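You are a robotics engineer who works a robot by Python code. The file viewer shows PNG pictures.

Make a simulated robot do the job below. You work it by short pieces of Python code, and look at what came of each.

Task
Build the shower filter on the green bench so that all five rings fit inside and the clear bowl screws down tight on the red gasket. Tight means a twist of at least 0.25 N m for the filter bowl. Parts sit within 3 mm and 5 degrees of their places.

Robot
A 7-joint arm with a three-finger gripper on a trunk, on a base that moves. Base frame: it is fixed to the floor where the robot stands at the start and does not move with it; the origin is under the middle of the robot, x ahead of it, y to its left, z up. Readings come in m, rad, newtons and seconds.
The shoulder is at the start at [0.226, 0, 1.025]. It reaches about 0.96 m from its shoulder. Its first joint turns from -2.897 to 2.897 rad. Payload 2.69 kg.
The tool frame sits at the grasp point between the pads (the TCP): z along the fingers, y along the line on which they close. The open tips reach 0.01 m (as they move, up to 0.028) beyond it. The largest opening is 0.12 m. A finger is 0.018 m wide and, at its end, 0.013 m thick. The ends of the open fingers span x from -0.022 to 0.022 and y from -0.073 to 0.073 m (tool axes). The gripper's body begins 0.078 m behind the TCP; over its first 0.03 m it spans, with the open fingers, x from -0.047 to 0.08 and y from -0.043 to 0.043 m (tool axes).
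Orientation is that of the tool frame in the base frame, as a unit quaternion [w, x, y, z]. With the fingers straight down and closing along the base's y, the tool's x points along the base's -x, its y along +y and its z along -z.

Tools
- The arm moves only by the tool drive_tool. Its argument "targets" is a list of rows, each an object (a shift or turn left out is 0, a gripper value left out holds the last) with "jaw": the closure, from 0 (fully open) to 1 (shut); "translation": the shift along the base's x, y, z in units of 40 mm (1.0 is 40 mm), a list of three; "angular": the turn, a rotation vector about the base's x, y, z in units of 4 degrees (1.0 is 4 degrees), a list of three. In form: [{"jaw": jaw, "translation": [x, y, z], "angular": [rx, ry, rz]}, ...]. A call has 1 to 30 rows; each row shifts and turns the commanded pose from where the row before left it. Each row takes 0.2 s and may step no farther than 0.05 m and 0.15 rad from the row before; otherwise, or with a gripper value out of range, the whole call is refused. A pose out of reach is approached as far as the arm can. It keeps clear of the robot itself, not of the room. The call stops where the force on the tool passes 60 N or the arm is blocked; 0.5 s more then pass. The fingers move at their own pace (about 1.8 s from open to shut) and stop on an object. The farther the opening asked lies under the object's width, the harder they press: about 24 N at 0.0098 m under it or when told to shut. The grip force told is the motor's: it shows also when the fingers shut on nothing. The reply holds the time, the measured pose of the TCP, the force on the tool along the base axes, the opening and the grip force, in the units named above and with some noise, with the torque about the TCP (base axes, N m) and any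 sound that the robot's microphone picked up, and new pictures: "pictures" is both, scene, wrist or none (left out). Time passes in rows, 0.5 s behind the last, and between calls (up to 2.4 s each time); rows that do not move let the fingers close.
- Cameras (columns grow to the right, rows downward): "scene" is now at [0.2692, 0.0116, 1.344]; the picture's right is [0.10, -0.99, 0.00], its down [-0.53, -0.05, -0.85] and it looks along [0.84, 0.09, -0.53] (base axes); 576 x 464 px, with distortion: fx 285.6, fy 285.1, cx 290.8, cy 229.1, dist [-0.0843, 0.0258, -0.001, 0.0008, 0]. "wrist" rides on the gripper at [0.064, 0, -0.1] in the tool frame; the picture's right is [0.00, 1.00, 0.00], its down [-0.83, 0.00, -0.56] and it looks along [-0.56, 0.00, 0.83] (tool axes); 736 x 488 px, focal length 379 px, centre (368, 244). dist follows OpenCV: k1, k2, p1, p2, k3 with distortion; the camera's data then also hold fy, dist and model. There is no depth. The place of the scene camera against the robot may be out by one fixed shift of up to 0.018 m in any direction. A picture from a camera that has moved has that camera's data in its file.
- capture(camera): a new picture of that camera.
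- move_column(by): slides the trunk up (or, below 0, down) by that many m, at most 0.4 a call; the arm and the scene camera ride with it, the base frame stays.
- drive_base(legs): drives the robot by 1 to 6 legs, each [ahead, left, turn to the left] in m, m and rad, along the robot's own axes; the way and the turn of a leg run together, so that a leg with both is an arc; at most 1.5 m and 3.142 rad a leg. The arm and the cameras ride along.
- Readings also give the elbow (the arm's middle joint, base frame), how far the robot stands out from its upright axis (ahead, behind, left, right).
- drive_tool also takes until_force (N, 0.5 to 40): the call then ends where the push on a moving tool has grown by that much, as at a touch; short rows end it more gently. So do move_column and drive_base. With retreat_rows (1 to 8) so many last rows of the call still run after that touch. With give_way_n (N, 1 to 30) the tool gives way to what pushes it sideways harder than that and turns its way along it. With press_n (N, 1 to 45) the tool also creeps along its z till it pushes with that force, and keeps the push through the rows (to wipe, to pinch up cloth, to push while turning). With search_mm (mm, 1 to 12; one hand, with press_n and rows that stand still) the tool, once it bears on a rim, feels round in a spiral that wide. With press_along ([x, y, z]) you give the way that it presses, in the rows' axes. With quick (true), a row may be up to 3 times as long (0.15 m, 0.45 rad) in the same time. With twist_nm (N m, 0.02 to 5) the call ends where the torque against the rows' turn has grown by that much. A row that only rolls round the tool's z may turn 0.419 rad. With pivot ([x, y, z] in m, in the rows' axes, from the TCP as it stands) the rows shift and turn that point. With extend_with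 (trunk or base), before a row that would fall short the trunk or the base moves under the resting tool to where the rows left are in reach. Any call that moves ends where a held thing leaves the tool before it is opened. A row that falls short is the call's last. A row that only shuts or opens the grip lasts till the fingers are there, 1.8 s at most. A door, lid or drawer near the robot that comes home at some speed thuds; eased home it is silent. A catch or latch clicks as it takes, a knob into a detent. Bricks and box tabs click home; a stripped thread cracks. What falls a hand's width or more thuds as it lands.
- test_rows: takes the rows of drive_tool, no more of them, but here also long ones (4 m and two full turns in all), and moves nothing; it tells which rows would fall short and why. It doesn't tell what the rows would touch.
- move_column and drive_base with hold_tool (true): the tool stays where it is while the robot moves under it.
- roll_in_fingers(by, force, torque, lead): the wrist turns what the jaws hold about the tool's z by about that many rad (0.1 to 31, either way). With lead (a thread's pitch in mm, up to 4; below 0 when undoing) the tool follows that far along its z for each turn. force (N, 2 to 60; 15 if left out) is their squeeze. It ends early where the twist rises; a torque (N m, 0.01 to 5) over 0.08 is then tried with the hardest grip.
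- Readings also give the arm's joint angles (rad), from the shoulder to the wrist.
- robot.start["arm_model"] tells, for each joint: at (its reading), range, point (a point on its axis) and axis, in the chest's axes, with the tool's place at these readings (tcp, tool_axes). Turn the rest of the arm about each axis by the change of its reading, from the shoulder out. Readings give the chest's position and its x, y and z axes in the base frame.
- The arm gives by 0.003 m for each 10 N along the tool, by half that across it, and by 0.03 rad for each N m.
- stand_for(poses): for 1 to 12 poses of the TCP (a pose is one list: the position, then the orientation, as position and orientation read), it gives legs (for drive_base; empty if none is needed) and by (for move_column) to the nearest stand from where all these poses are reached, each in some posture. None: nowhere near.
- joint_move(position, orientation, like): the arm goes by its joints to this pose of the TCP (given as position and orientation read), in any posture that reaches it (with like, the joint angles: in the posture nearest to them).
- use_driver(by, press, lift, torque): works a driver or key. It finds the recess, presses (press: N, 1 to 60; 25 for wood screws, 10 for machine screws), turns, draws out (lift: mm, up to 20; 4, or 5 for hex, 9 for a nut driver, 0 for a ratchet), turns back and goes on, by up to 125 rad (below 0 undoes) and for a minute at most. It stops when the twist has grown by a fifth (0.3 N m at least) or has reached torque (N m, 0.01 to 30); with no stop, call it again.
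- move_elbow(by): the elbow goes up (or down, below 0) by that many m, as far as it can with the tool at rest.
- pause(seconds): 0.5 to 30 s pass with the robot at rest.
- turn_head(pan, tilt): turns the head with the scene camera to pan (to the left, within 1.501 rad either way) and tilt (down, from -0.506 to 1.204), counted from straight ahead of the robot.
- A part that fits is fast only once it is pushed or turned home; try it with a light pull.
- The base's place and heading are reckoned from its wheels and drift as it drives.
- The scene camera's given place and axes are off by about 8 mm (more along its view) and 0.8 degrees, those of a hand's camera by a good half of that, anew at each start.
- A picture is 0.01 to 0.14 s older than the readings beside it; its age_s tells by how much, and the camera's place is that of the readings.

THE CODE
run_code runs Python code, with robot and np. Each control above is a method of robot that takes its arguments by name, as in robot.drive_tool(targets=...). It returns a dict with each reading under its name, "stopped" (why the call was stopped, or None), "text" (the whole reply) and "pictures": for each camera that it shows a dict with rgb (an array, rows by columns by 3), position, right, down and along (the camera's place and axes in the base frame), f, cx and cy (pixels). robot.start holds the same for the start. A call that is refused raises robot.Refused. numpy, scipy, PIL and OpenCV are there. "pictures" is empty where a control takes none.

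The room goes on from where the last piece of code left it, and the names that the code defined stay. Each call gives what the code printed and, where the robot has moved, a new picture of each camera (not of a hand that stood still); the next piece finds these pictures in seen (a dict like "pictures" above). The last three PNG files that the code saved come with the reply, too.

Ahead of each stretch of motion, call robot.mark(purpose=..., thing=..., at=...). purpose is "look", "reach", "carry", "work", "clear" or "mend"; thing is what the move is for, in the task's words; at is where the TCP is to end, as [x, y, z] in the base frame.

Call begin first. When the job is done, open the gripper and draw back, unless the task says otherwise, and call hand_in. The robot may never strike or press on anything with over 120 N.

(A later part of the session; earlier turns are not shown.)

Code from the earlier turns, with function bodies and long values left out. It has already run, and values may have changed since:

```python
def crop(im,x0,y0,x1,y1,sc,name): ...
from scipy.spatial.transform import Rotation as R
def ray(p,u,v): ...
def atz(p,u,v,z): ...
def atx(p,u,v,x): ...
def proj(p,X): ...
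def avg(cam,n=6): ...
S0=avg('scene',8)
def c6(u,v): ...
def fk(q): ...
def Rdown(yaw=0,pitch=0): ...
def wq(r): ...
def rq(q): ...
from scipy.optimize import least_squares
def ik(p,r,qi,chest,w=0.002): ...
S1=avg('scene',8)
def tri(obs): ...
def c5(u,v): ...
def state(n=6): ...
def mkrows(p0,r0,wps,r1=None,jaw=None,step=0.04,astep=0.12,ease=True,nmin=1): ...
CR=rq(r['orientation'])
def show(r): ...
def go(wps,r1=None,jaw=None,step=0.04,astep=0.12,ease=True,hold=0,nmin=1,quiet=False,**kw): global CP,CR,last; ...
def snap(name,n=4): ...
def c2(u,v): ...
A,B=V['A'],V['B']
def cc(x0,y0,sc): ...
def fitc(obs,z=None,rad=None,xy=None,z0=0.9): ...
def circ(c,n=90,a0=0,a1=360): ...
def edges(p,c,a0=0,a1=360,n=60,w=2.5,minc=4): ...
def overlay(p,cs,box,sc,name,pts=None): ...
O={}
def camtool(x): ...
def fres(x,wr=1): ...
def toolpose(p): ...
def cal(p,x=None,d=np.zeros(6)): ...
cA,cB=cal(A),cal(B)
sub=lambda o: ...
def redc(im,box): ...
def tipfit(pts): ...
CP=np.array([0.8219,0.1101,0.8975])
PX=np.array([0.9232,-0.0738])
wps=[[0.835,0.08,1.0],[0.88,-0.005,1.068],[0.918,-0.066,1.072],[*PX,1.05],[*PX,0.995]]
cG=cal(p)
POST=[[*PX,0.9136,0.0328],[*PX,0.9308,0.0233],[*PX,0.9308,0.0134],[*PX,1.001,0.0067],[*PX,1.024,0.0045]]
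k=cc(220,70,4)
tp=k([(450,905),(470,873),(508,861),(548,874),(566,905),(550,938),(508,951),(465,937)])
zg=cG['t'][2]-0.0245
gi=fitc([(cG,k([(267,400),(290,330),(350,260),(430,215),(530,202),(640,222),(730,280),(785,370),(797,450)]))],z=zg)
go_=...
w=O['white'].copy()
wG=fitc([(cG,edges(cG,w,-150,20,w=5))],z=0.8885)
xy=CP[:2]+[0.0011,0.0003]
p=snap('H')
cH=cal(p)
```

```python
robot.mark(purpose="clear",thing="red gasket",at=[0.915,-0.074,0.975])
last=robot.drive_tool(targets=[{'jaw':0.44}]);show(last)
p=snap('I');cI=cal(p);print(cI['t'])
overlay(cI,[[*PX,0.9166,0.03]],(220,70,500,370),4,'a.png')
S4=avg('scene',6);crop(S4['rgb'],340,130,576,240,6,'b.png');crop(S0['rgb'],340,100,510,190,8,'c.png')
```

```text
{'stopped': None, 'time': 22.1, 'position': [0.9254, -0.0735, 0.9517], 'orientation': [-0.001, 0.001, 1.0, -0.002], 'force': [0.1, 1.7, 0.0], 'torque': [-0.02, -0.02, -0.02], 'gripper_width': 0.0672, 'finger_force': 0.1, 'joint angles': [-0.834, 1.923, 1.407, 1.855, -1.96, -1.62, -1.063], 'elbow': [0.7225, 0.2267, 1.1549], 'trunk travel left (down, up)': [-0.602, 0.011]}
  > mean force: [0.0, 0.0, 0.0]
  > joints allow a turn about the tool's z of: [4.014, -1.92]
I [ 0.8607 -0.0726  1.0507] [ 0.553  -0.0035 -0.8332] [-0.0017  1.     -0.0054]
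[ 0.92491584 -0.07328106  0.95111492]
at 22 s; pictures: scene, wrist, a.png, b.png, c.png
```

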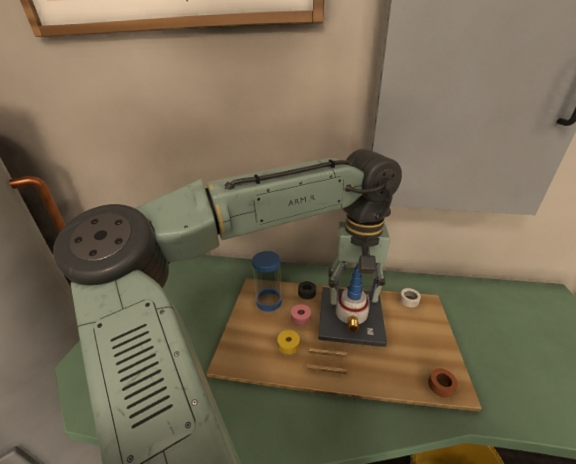

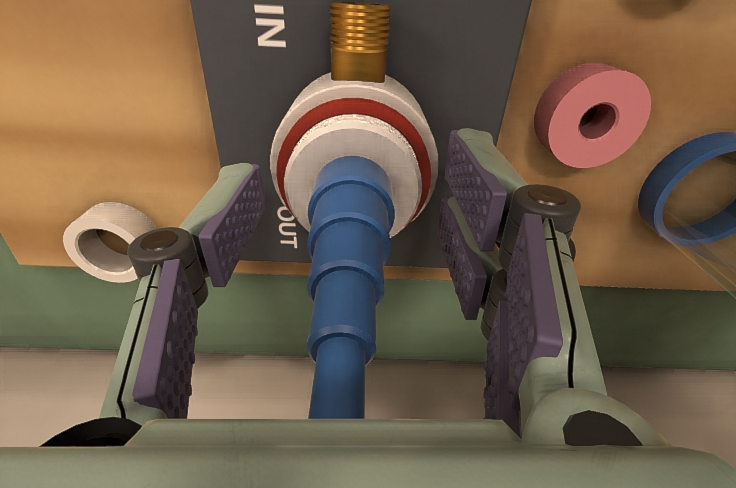

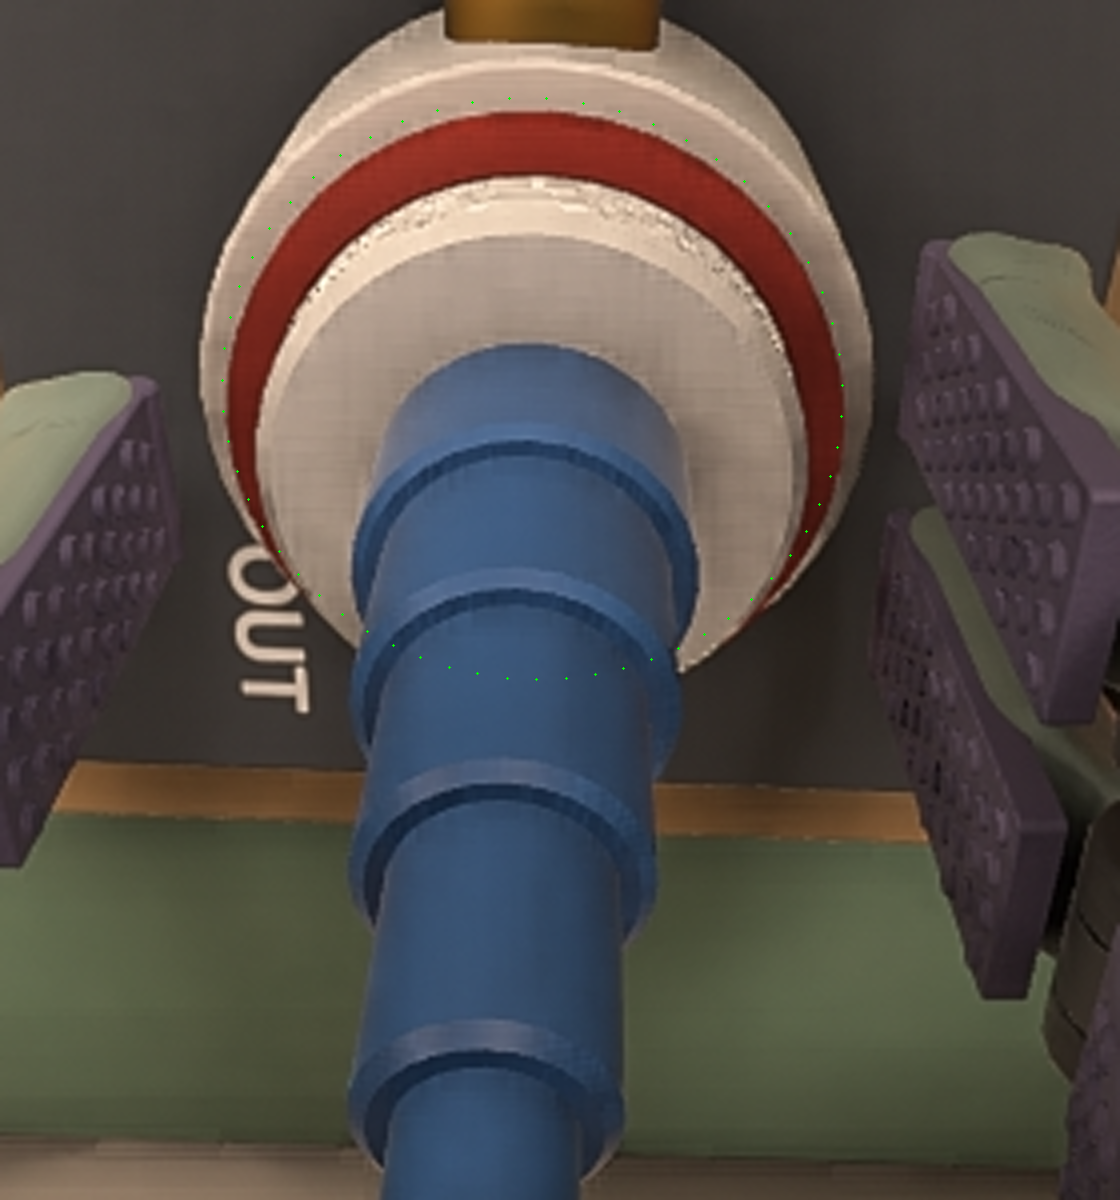

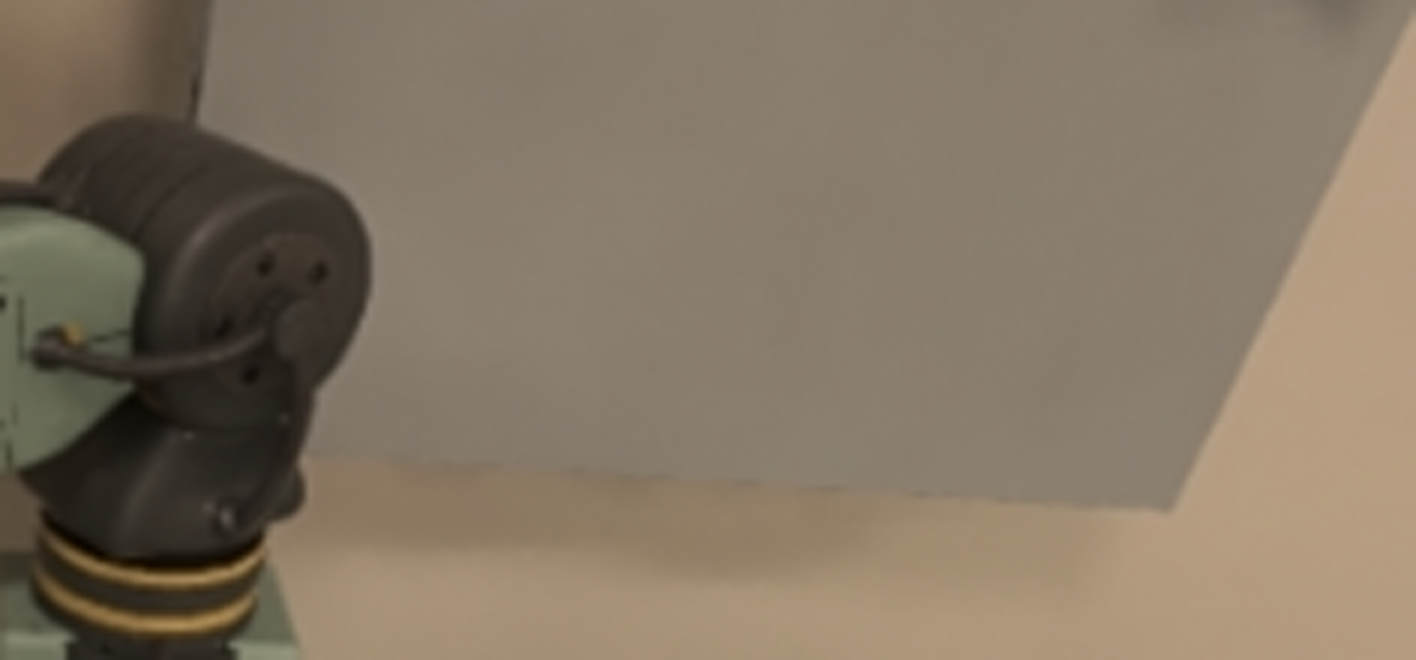

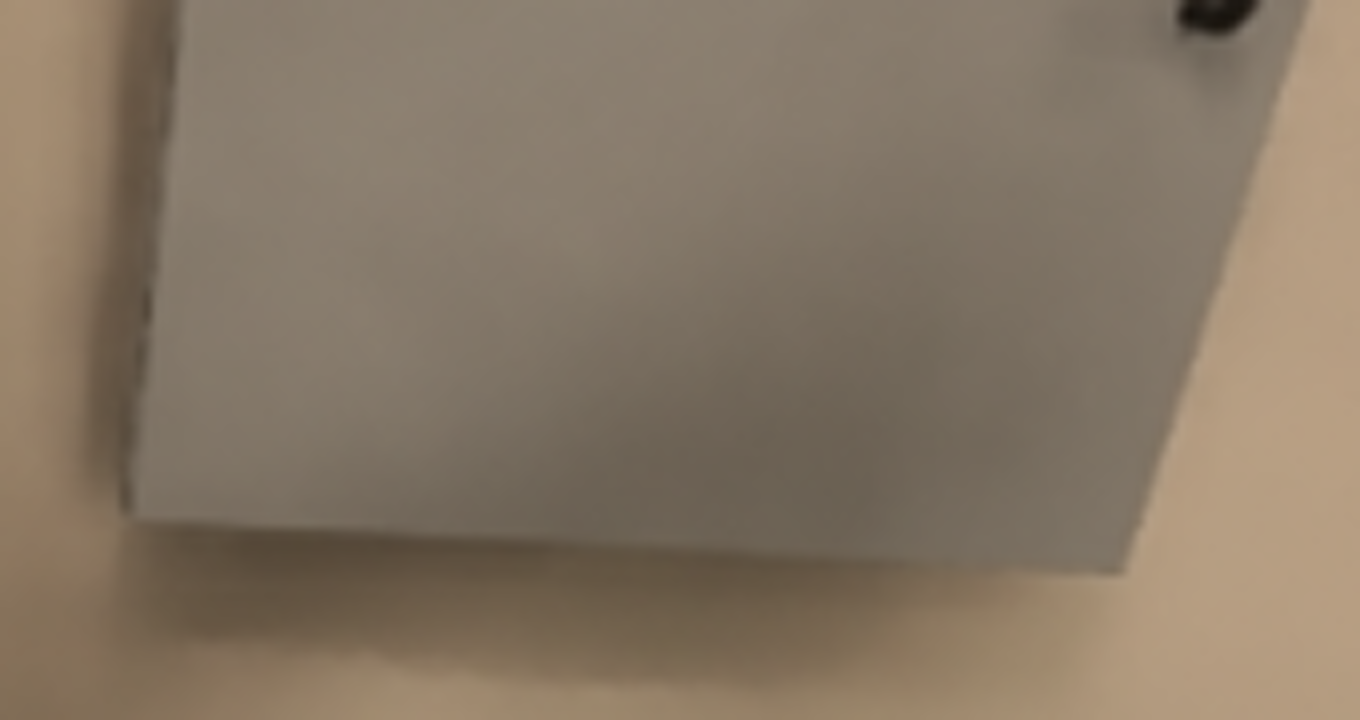

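```python
ZT=0.8885
RG_={}
for n,c_,p_ in [('orange',cA,A),('white',cA,A),('pink',cB,B),('black',cB,B),('yellow',cB,B)]:
    pts=[tuple(u) for u in proj(p_,circ(O[n],20))];RG_[n]=fitc([(c_,pts)],z=ZT)[0];print(n,RG_[n])
wH=fitc([(cH,edges(cH,RG_['white'],-200,20,w=2.5))],z=ZT,rad=0.021);print('whiteH',wH)
print('pinkH',fitc([(cH,edges(cH,RG_['pink'],w=3))],z=ZT),fitc([(cH,edges(cH,RG_['pink'],w=3)),(cB,edges(cB,RG_['pink'],w=3))]))
K3=[RG_[n][:3] for n in ('yellow','pink','black','white','orange')]+[[0.9232,-0.074,1.0274]]
u0=[c6(423,476),c6(474,388),c6(498,303),c6(968,332),c6(1078,601),c6(729,115)]
k4=cc(180,210,4);u1=[c5(392,643),c5(454,509),c5(485,386)]+k4([(923,339),(1056,676)])+[c5(749,237)]
def adj(p,x):
    Q=R.from_rotvec(x[3:]).as_matrix();q=dict(p);q['position']=p['position']+x[:3]
    for k_ in('right','down','along'): q[k_]=Q@p[k_]
    return q
def res(x): return np.r_[(proj(adj(S1,x[:6]),K3)-u1).ravel()/.3,(proj(adj(S0,x[:6]+np.array([x[6],x[7],0,0,0,x[8]])),K3)-u0).ravel()/.3,x[:3]/.012,x[3:6]/.014,x[6:8]/.004,x[8]/.005]
o=least_squares(res,np.zeros(9));x=o.x;print(x.round(4),o.fun.round(1));XS=x[:6]
s0,s1_=adj(S0,x[:6]+np.array([x[6],x[7],0,0,0,x[8]])),adj(S1,x[:6])
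print('panel',tri([(s0,cc(340,100,8)([(132,519)])[0]),(s1_,(366.5,204))]),tri([(s0,cc(340,100,8)([(1124,575)])[0]),(s1_,cc(340,130,6)([(1172,512)])[0])]))
print('wall',atz(cH,20,348,0.86),atz(cH,700,372,0.86))
```

```text
orange [ 0.7808 -0.2182  0.8885  0.0211]
white [ 0.9795 -0.2088  0.8885  0.0211]
pink [0.9086 0.0307 0.8885 0.0208]
black [0.9822 0.0228 0.8885 0.0206]
yellow [0.8391 0.0486 0.8885 0.0209]
whiteH (array([ 0.9807, -0.2082,  0.8885,  0.021 ]), 0.73)
pinkH (array([0.9099, 0.0312, 0.8885, 0.0209]), 0.36) (array([0.9089, 0.0309, 0.8885, 0.0209]), 0.51)
[-0.0158 -0.0098 -0.0014  0.0083 -0.0055  0.0117 -0.0052 -0.0001 -0.0004] [ 0.9  0.6  0.9 -0.2  0.3  1.4 -0.6  0.2 -1.2  0.1 -0.1 -1.2 -0.6 -1.
 -0.5 -0.9 -0.2  0.9 -0.3  0.1  1.9  1.2 -0.6 -1.2 -1.3 -0.8 -0.1  0.6
 -0.4  0.8 -1.3 -0.  -0.1]
panel (array([ 1.0263, -0.0905,  1.0837]), [[0.3, -0.1], [-0.5, 0.1]]) (array([ 1.0186, -0.4239,  1.0812]), [[-0.0, 0.0], [0.0, -0.0]])
wall [ 1.09149299 -0.33102071  0.86      ] [1.11243553 0.19615442 0.86      ]
at 22 s; pictures: none, as the robot has not moved
```

```python
RW=Rdown(0,-8);tz=RW.apply([0,0,1])
gw=np.array([0.980,-0.2085,0.8825])-0.022*tz
robot.mark(purpose="reach",thing="white ring",at=gw.round(4).tolist())
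wps=[[0.905,-0.074,0.975],[0.872,-0.085,0.985],[0.872,-0.14,0.98],[0.92,-0.195,0.96],gw-0.027*tz]
t=robot.test_rows(targets=mkrows(CP,CR,wps+[gw],RW,None,0.025))['text'];print(t)
if t.startswith('every'):
    go(wps,RW,jaw=0.5,step=0.025)
    p=snap('J');cJ=cal(p);print(cJ['t'])
    w=fitc([(cJ,edges(cJ,RG_['white'],-100,100,w=5))],z=ZT);print(w)
    overlay(cJ,[w[0]],(220,70,500,320),4,'a.png')
```

```text
every row is in reach
{'stopped': None, 'time': 25.0, 'position': [0.974, -0.2097, 0.931], 'orientation': [0.067, 0.001, 0.998, 0.002], 'force': [0.0, -0.9, 0.1], 'torque': [0.03, -0.03, 0.0], 'gripper_width': 0.06, 'finger_force': 0.1, 'joint angles': [-0.452, 1.855, 1.471, 1.669, -1.737, -1.599, -1.239], 'elbow': [0.7986, 0.1197, 1.1298], 'trunk travel left (down, up)': [-0.602, 0.011]}
  > joints allow a turn about the tool's z of: [4.189, -1.745]
cmd [ 0.9732 -0.2085  0.931 ] err [ 0.0008 -0.0012 -0.    ]
J [ 0.8975 -0.2086  1.0214] [ 0.6609  0.0064 -0.7504] [-0.006   1.      0.0033]
[ 0.97411737 -0.20885755  0.93090254]
(array([ 0.9805, -0.209 ,  0.8885,  0.021 ]), 0.07)
at 25 s; pictures: scene, wrist, a.png
```

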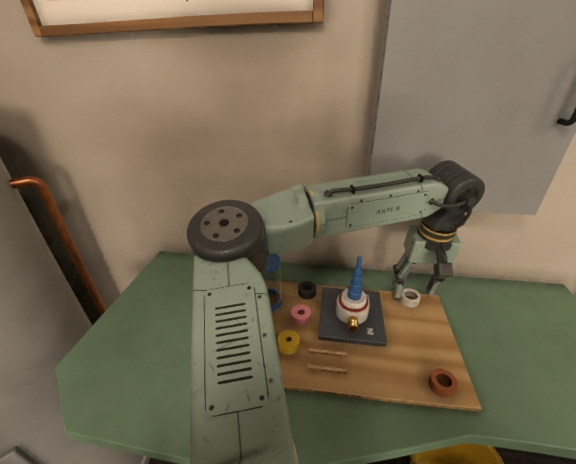

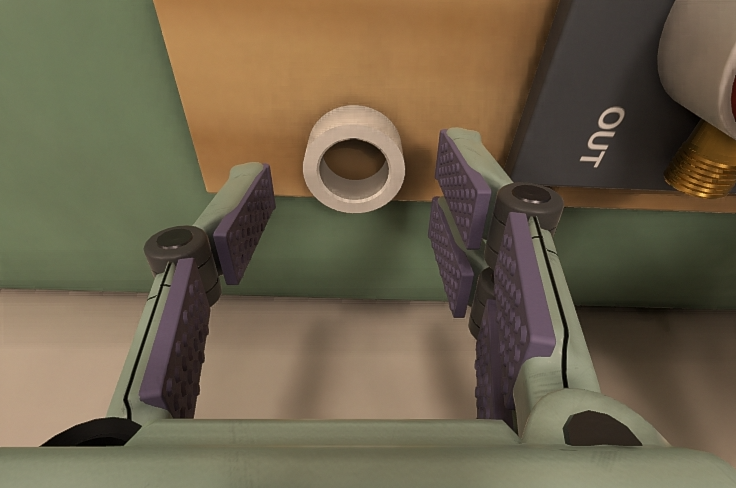

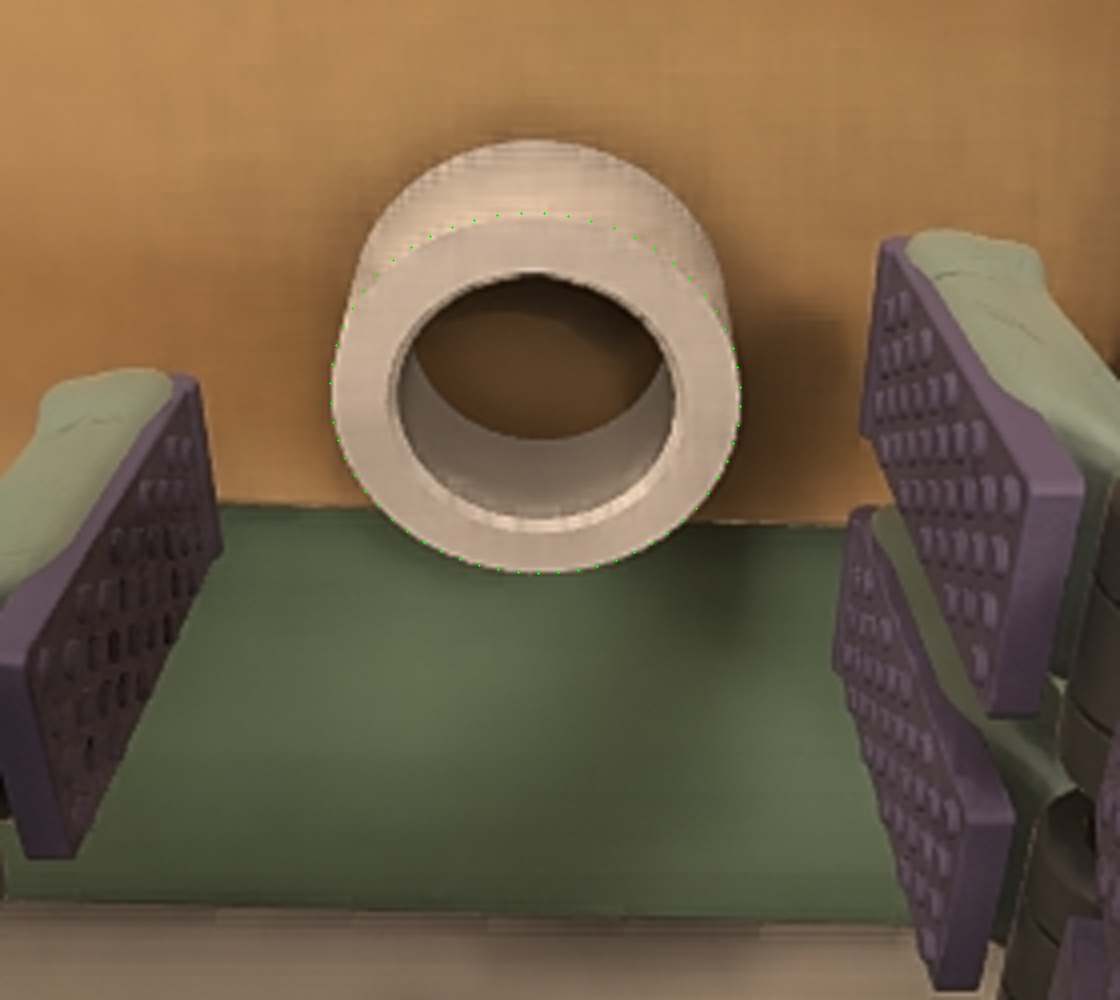

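```python
def ringfit(c,guess,a0=-100,a1=100,w=5,**kw):
    g=np.array(guess,float)
    for ww in (w,2.5):
        g,e=fitc([(c,edges(c,g,a0,a1,w=ww))],**kw)
    return g,e
p=snap('J2');w2=ringfit(cal(p),w[0],z=ZT);print(w2)
assert np.linalg.norm(w2[0][:2]-w[0][:2])<0.001 and w2[1]<0.3
gw=gw+[-0.0002,-0.0002,0]
go([gw],step=0.015,quiet=True)
last=robot.drive_tool(targets=[{'jaw':0.71}]);show(last)
p=snap('K');cK=cal(p);print(cK['t'])
wK=ringfit(cK,w[0],-80,80,z=ZT);print(wK)
overlay(cK,[wK[0],[*wK[0][:2],0.871,0.021]],(220,70,500,320),4,'a.png')
```

```text
J2 [ 0.8975 -0.2086  1.0214] [ 0.6609  0.0064 -0.7504] [-0.006   1.      0.0033]
(array([ 0.9805, -0.209 ,  0.8885,  0.021 ]), 0.08)
{'stopped': None, 'time': 26.8, 'position': [0.9782, -0.2085, 0.905], 'orientation': [0.068, 0.001, 0.998, 0.002], 'force': [-1.0, -0.1, 0.2], 'torque': [0.03, -0.02, 0.0], 'gripper_width': 0.0412, 'finger_force': 12.5, 'joint angles': [-0.452, 1.829, 1.511, 1.681, -1.703, -1.559, -1.244], 'elbow': [0.7996, 0.1195, 1.1188], 'trunk travel left (down, up)': [-0.602, 0.011]}
  > mean force: [0.18, 0.15, 0.21]
  > joints allow a turn about the tool's z of: [4.189, -1.745]
K [ 0.9008 -0.2099  0.9951] [ 0.6631  0.0036 -0.7485] [-0.0043  1.      0.001 ]
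[ 0.9779843  -0.20901951  0.90485126]
(array([ 0.9816, -0.2091,  0.8885,  0.0211]), 0.08)
at 27 s; pictures: scene, wrist, a.png
```

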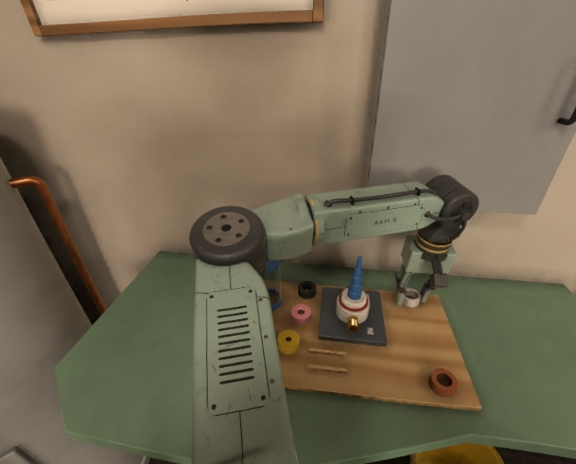

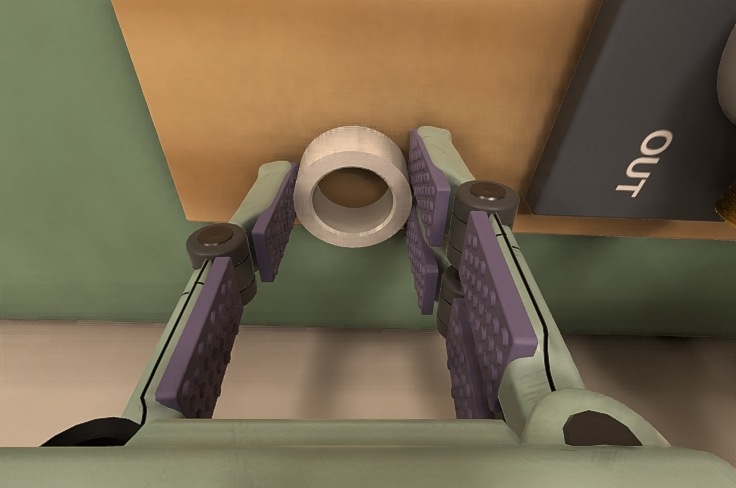

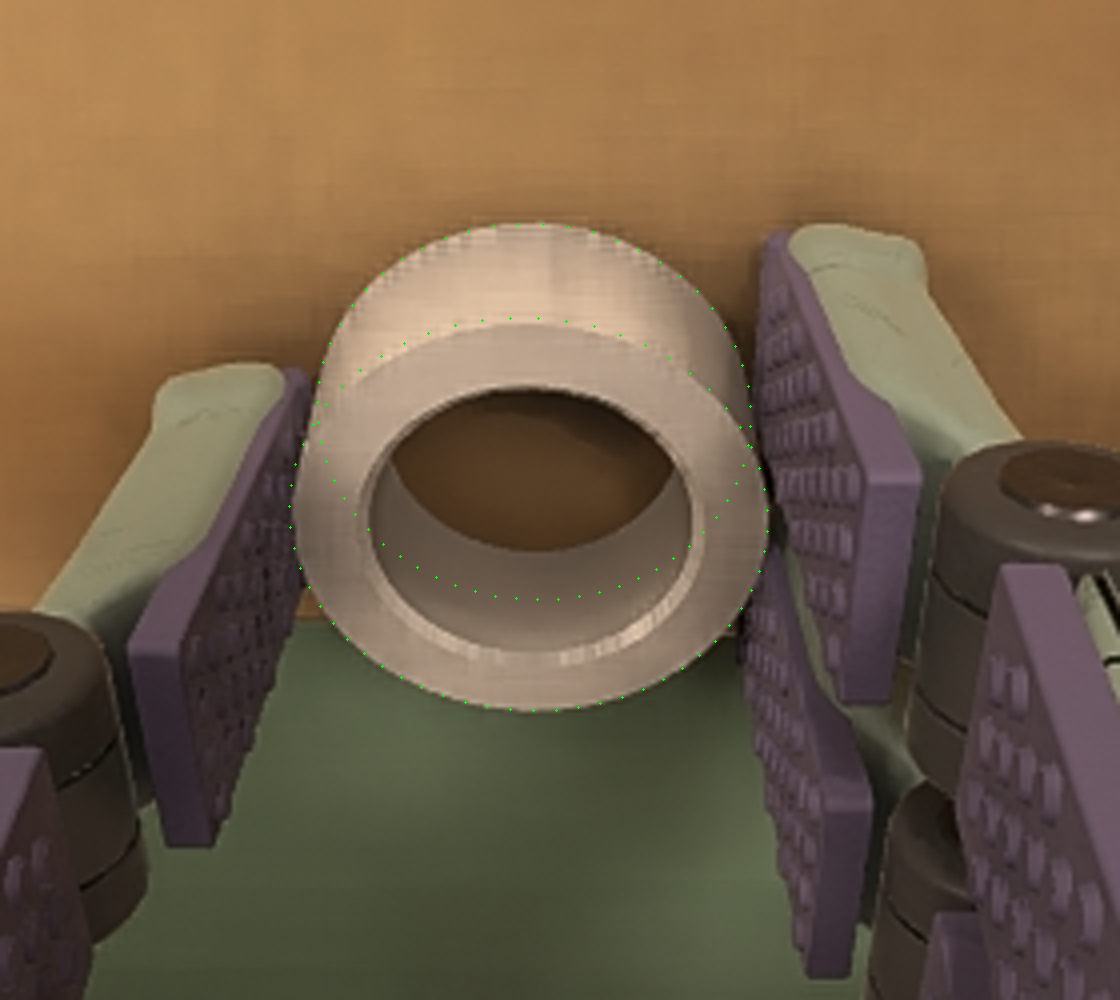

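```python
PX=np.array([0.9232,-0.0741])
off=np.array([0.0036,-0.0001]);xy=PX-off
robot.mark(purpose="carry",thing="white ring",at=[*xy.round(4).tolist(),0.965])
wps=[CP+[-0.008,0.002,0.04],[0.94,-0.17,1.04],[0.923,-0.11,1.079],[xy[0],xy[1]-0.003,1.078],[*xy,1.055],[*xy,1.004]]
t=robot.test_rows(targets=mkrows(CP,CR,wps,None,None,0.025))['text'];print(t)
assert t.startswith('every')
go(wps,step=0.025)
p=snap('L');cL=cal(p);print(cL['t'])
def held(c,c0,top):
    X=c0['Rt'].inv().apply(np.array(top[:3])-c0['t']);return np.r_[c['t']+c['Rt'].apply(X),top[3]]
h=held(cL,cK,wK[0]);print(h)
POST=[[*PX,0.9136,0.0328],[*PX,0.9308,0.0139],[*PX,1.001,0.007],[*PX,1.0274,0.0036]]
overlay(cL,POST+[h,h-[0,0,0.0175,0]],(220,70,500,370),4,'a.png')
```

```text
every row is in reach
{'stopped': None, 'time': 30.2, 'position': [0.9197, -0.0741, 1.0056], 'orientation': [0.07, -0.001, 0.998, 0.0], 'force': [-0.9, -0.6, 0.0], 'torque': [0.01, 0.01, 0.03], 'gripper_width': 0.0412, 'finger_force': 12.9, 'joint angles': [-0.855, 1.89, 1.218, 1.908, -1.868, -1.721, -1.138], 'elbow': [0.7187, 0.2338, 1.1513], 'trunk travel left (down, up)': [-0.602, 0.011]}
  > joints allow a turn about the tool's z of: [4.189, -1.92]
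cmd [ 0.9196 -0.074   1.004 ] err [ 0.0001 -0.0001  0.0016]
L [ 0.8423 -0.0737  1.0934] [ 0.6667  0.0023 -0.7454] [-3.8e-03  1.0e+00 -4.0e-04]
[ 0.91968717 -0.0737891   1.00447456]
[ 0.92337651 -0.07390414  0.98813996  0.0211    ]
at 30 s; pictures: scene, wrist, a.png
```

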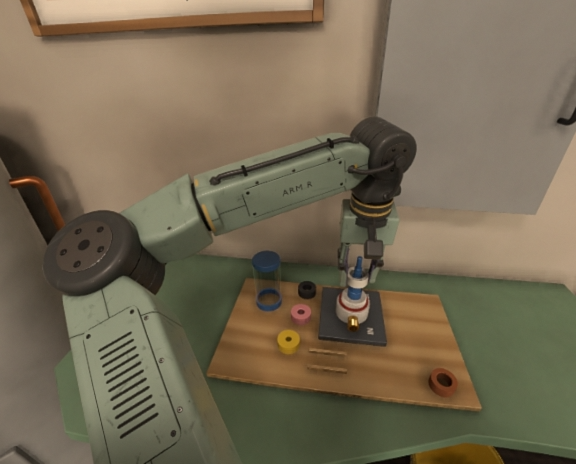

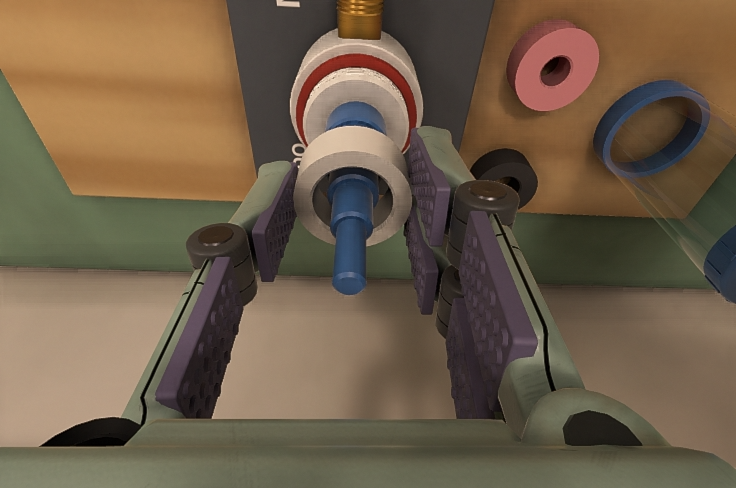

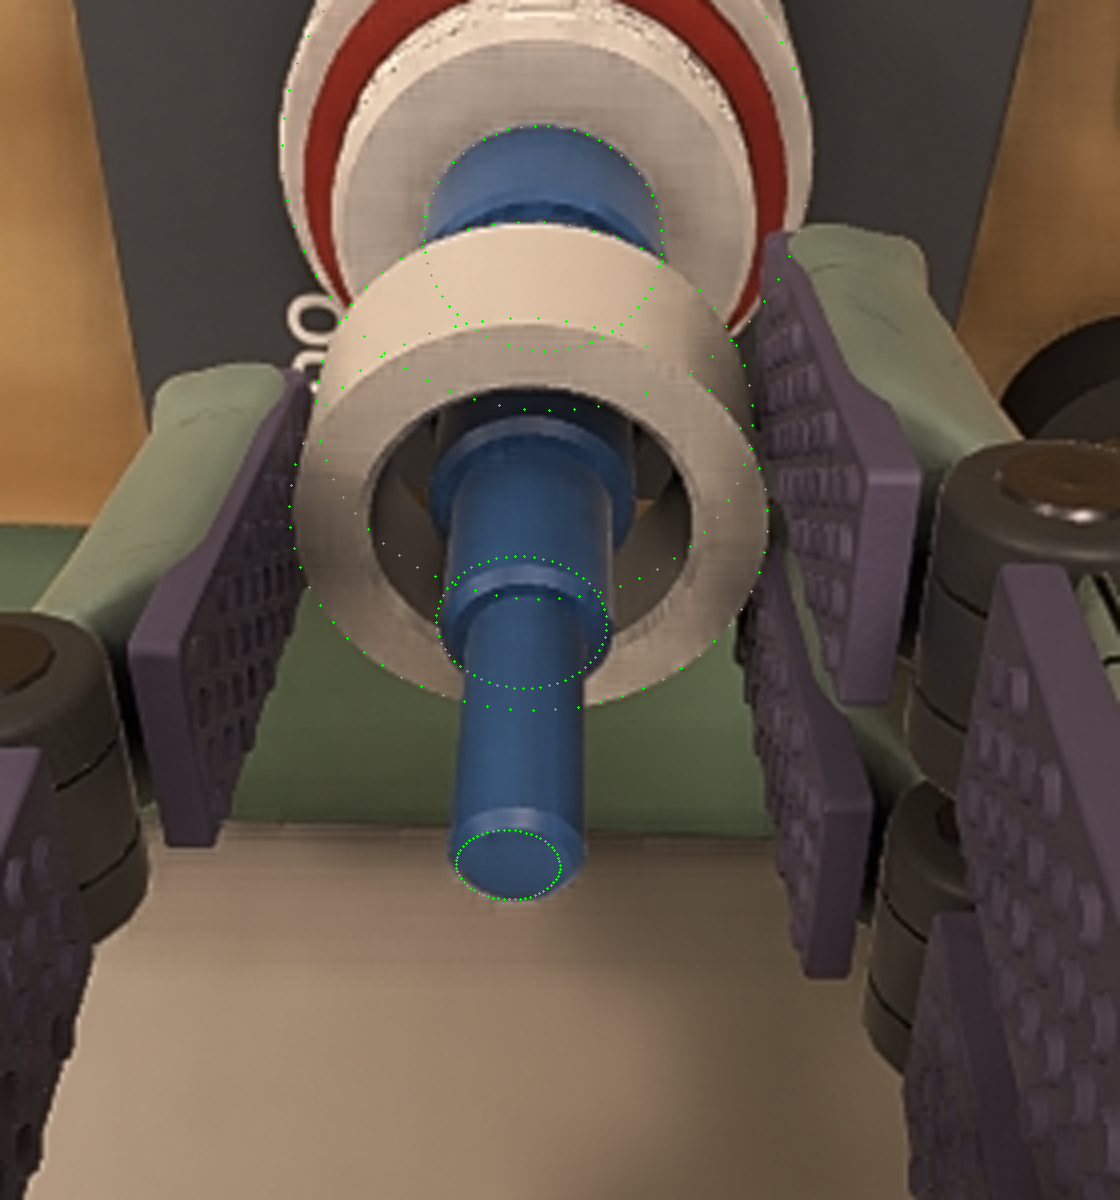

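```python
go([[*xy,0.9615]],step=0.004,until_force=4,ease=False)
p=snap('M');cM=cal(p);print(cM['t'],held(cM,cK,wK[0]))
overlay(cM,[[*PX,0.9308,0.021],[*PX,0.9483,0.021]],(220,70,500,370),4,'a.png')
```

```text
{'stopped': "stopped in row 11: the force on the tool changed by as much as was asked; the commanded pose now lies on the row's line, as far along as the tool got", 'time': 33.0, 'position': [0.9194, -0.075, 0.9668], 'orientation': [0.07, -0.001, 0.998, 0.0], 'force': [-1.3, -0.1, 0.2], 'torque': [0.02, -0.03, -0.02], 'gripper_width': 0.0407, 'finger_force': 13.1, 'joint angles': [-0.864, 1.845, 1.279, 1.965, -1.812, -1.669, -1.159], 'elbow': [0.7197, 0.2389, 1.1345], 'trunk travel left (down, up)': [-0.602, 0.011]}
  > joints allow a turn about the tool's z of: [4.189, -1.92]
  > stopped in row 11: the force on the tool changed by as much as was asked; the commanded pose now lies on the row's line, as far along as the tool got
cmd [ 0.9194 -0.075   0.9668] err [0. 0. 0.]
M [ 0.8427 -0.0735  1.0575] [ 0.6658  0.003  -0.7461] [-5.6e-03  1.0e+00 -9.0e-04]
[ 0.91970288 -0.07411028  0.9670952 ] [ 0.92337997 -0.07422706  0.95075785  0.0211    ]
at 33 s; pictures: scene, wrist, a.png
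```

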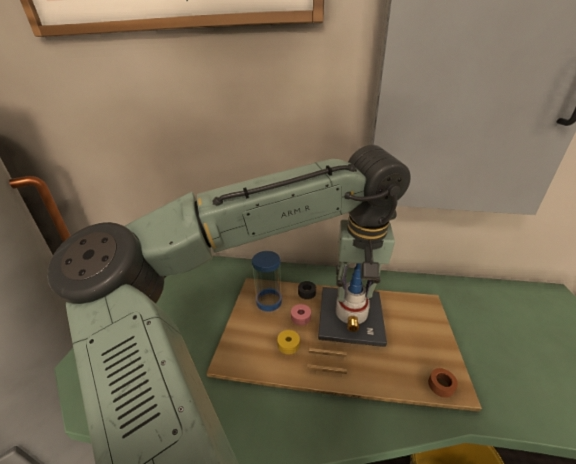

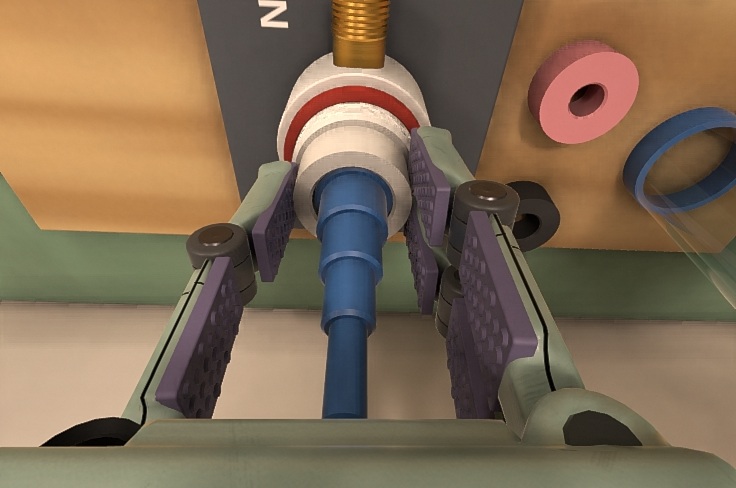

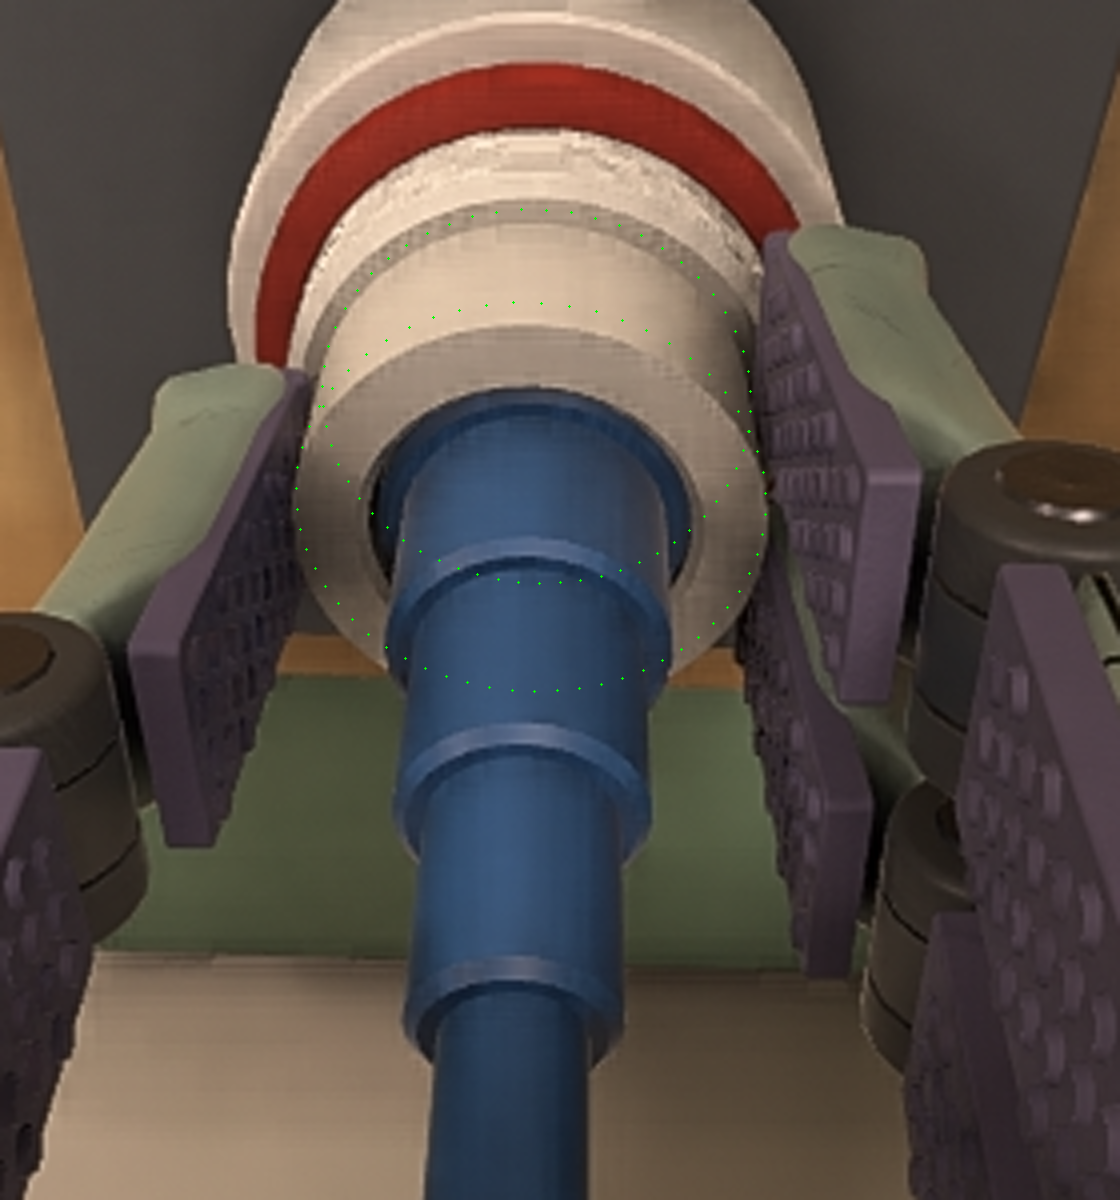

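```python
robot.mark(purpose="clear",thing="white ring",at=[0.875,-0.08,0.99])
last=robot.drive_tool(targets=[{'jaw':0.5}])
p=snap('N');cN=cal(p)
overlay(cN,[[*PX,0.9308,0.021],[*PX,0.9483,0.021]],(220,70,500,370),4,'a.png')
CP=np.array([*xy,cN['t'][2]])
g=np.array([*RG_['orange'][:2],0.903])
robot.mark(purpose="reach",thing="orange ring",at=g.round(4).tolist())
wps=[[0.905,-0.074,0.985],[0.868,-0.082,0.992],[0.805,-0.175,0.97],g+[0,0,0.027]]
t=robot.test_rows(targets=mkrows(CP,CR,wps+[g],Rdown(),None,0.028))['text'];print(t)
assert t.startswith('every')
go(wps,Rdown(),step=0.028)
p=snap('O');c=cal(p);print(c['t'])
w=ringfit(c,RG_['orange'],z=ZT);print(w)
overlay(c,[w[0]],(220,50,500,300),4,'b.png')
```

```text
N [ 0.8429 -0.0751  1.0566] [ 0.6649  0.0031 -0.7469] [-0.0062  1.     -0.0015]
every row is in reach
{'stopped': None, 'time': 36.3, 'position': [0.7817, -0.2184, 0.9305], 'orientation': [0.001, 0.001, 1.0, 0.002], 'force': [-0.1, 1.0, 0.4], 'torque': [0.01, 0.03, -0.03], 'gripper_width': 0.0601, 'finger_force': 0.0, 'joint angles': [-0.539, 1.922, 1.349, 2.147, -1.979, -1.56, -1.648], 'elbow': [0.7754, 0.1419, 1.1576], 'trunk travel left (down, up)': [-0.602, 0.011]}
  > joints allow a turn about the tool's z of: [4.712, -1.396]
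cmd [ 0.7808 -0.2182  0.93  ] err [ 0.0009 -0.0002  0.0005]
O [ 0.7161 -0.2179  1.0296] [ 0.5571  0.0029 -0.8304] [4.0e-04 1.0e+00 3.7e-03]
[ 0.78099575 -0.21798912  0.93011167]
(array([ 0.7802, -0.2174,  0.8885,  0.0209]), 0.07)
at 36 s; pictures: scene, wrist, a.png, b.png
```

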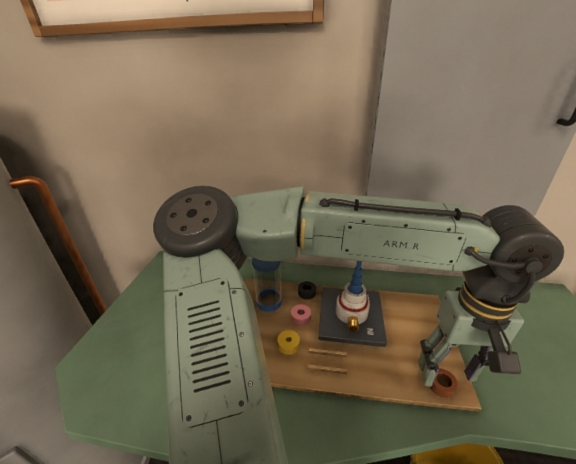

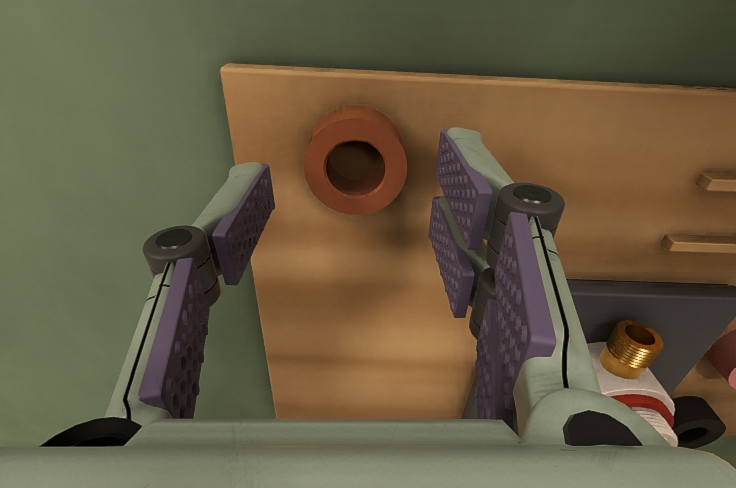

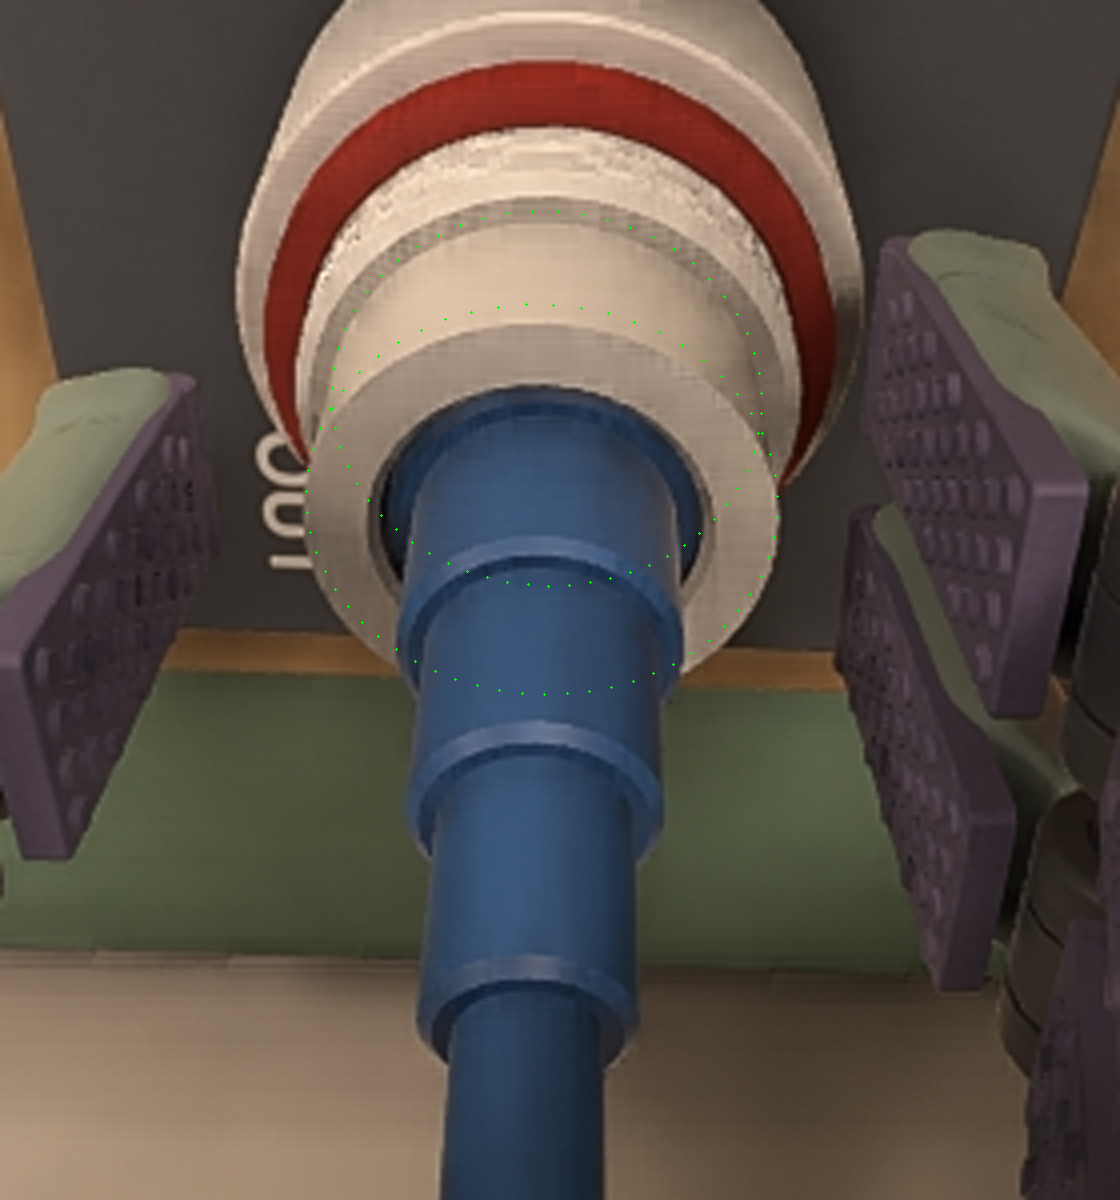

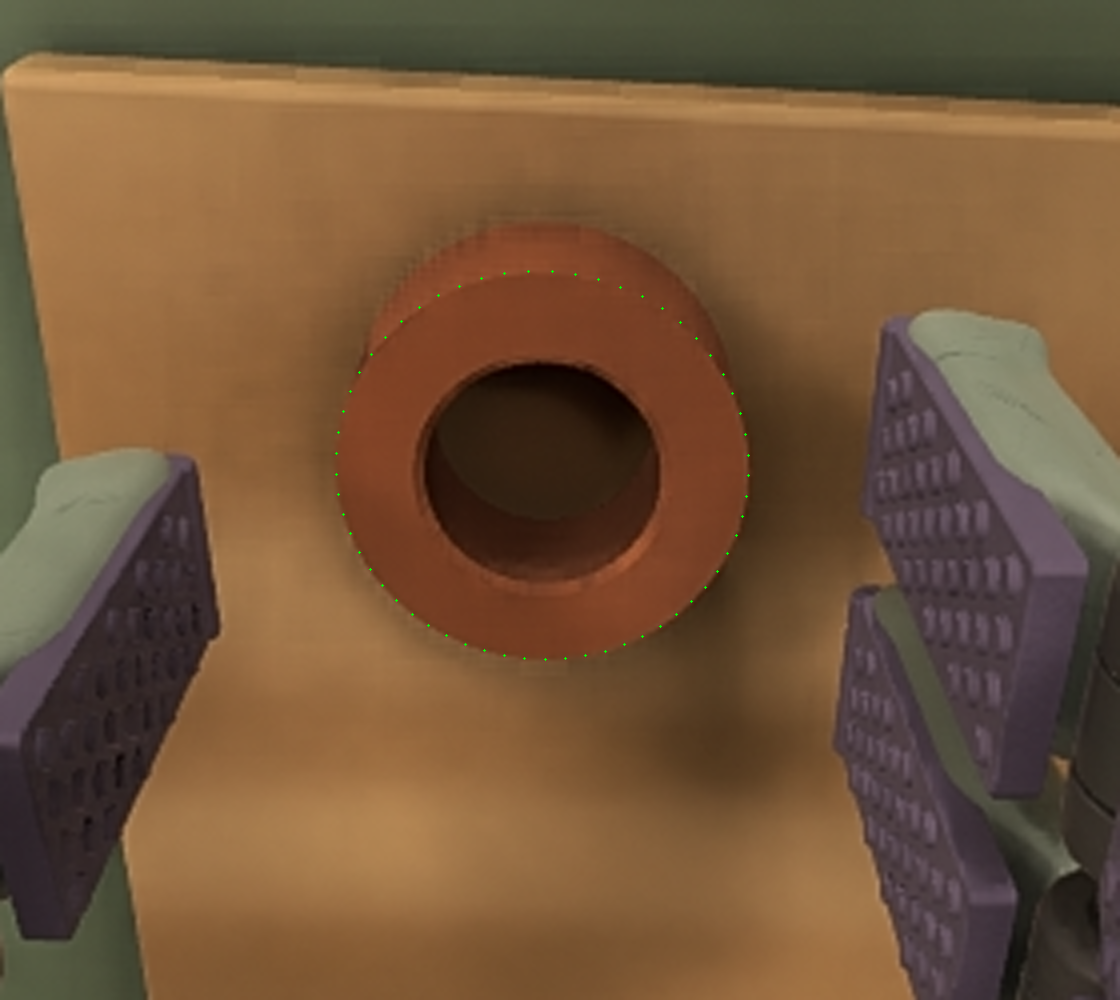

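```python
def pick(name,w,zg=0.903,a=0):
    p=snap(name+'_pre');c=cal(p);w2=ringfit(c,w[0],a-100,a+100,z=ZT);print(w2)
    assert np.linalg.norm(w2[0][:2]-w[0][:2])<0.001 and w2[1]<0.35
    xy=CP[:2]+(w2[0][:2]-c['t'][:2])
    go([[*xy,zg]],step=0.015,quiet=True);assert not last['stopped']
    r=robot.drive_tool(targets=[{'jaw':0.71}]);show(r);globals()['last']=r
    assert 0.039<r['gripper_width']<0.043
    p=snap(name+'_grip');c0=cal(p);top=ringfit(c0,w2[0],a-75,a+75,z=ZT);print(c0['t'],top)
    overlay(c0,[top[0],[*top[0][:2],0.871,0.021]],(220,70,500,320),4,'a.png')
    return c0,top[0]
c0,top=pick('orange',w)
off=top[:2]-c0['t'][:2];print(off);assert np.linalg.norm(off)<0.003
PX=np.array([0.9233,-0.0738]);xy=PX-off;dz=c0['t'][2]-0.871
robot.mark(purpose="carry",thing="orange ring",at=[*xy.round(4).tolist(),round(0.9495+dz,4)])
wps=[CP+[0.002,0.002,0.04],[0.83,-0.17,1.03],[0.89,-0.105,1.076],[xy[0]-0.002,xy[1]-0.002,1.076],[*xy,1.058],[*xy,0.988+dz]]
t=robot.test_rows(targets=mkrows(CP,CR,wps,None,None,0.025))['text'];print(t)
assert t.startswith('every')
go(wps,step=0.025)
def look(name):
    p=snap(name);c=cal(p);h=held(c,c0,top);print(c['t'],'held',h)
    POST=[[*PX,0.9136,0.0328],[*PX,1.0015,0.007],[*PX,1.0274,0.0036]]
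    overlay(c,POST+[h,h-[0,0,0.0175,0]],(220,20,500,320),4,'b.png');return c,h
c,h=look('P')
```

```text
orange_pre [ 0.7161 -0.2179  1.0296] [ 0.5571  0.0029 -0.8304] [4.0e-04 1.0e+00 3.7e-03]
(array([ 0.7802, -0.2174,  0.8885,  0.0209]), 0.07)
{'stopped': None, 'time': 38.2, 'position': [0.7807, -0.2175, 0.9033], 'orientation': [0.001, 0.002, 1.0, 0.002], 'force': [-0.3, 0.4, -0.1], 'torque': [-0.01, -0.01, 0.04], 'gripper_width': 0.0408, 'finger_force': 14.0, 'joint angles': [-0.532, 1.888, 1.405, 2.176, -1.922, -1.525, -1.665], 'elbow': [0.7825, 0.1429, 1.1427], 'trunk travel left (down, up)': [-0.602, 0.011]}
  > mean force: [-0.08, 0.0, 0.18]
  > joints allow a turn about the tool's z of: [4.712, -1.396]
orange_grip [ 0.7159 -0.2179  1.0033] [ 0.5591  0.0052 -0.829 ] [-0.002  1.     0.005]
[ 0.78047828 -0.21746829  0.90341509] (array([ 0.7808, -0.2174,  0.8885,  0.0212]), 0.16)
[3.21717546e-04 6.82897748e-05]
every row is in reach
{'stopped': None, 'time': 41.6, 'position': [0.9233, -0.075, 1.0187], 'orientation': [0.0, 0.002, 1.0, 0.0], 'force': [0.3, 0.6, 0.3], 'torque': [-0.03, -0.01, 0.01], 'gripper_width': 0.0408, 'finger_force': 14.1, 'joint angles': [-0.778, 1.88, 1.22, 1.756, -1.951, -1.84, -1.086], 'elbow': [0.7373, 0.2175, 1.1468], 'trunk travel left (down, up)': [-0.602, 0.011]}
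  > joints allow a turn about the tool's z of: [4.014, -1.92]
cmd [ 0.923  -0.0739  1.0204] err [ 0.0003 -0.0011 -0.0017]
P [ 0.8616 -0.0744  1.119 ] [ 5.564e-01 -4.000e-04 -8.309e-01] [-5.e-04  1.e+00 -8.e-04]
[ 0.92448602 -0.0747589   1.0188731 ] held [ 0.92476524 -0.07476802  1.00395701  0.0212    ]
at 42 s; pictures: scene, wrist, a.png, b.png
```

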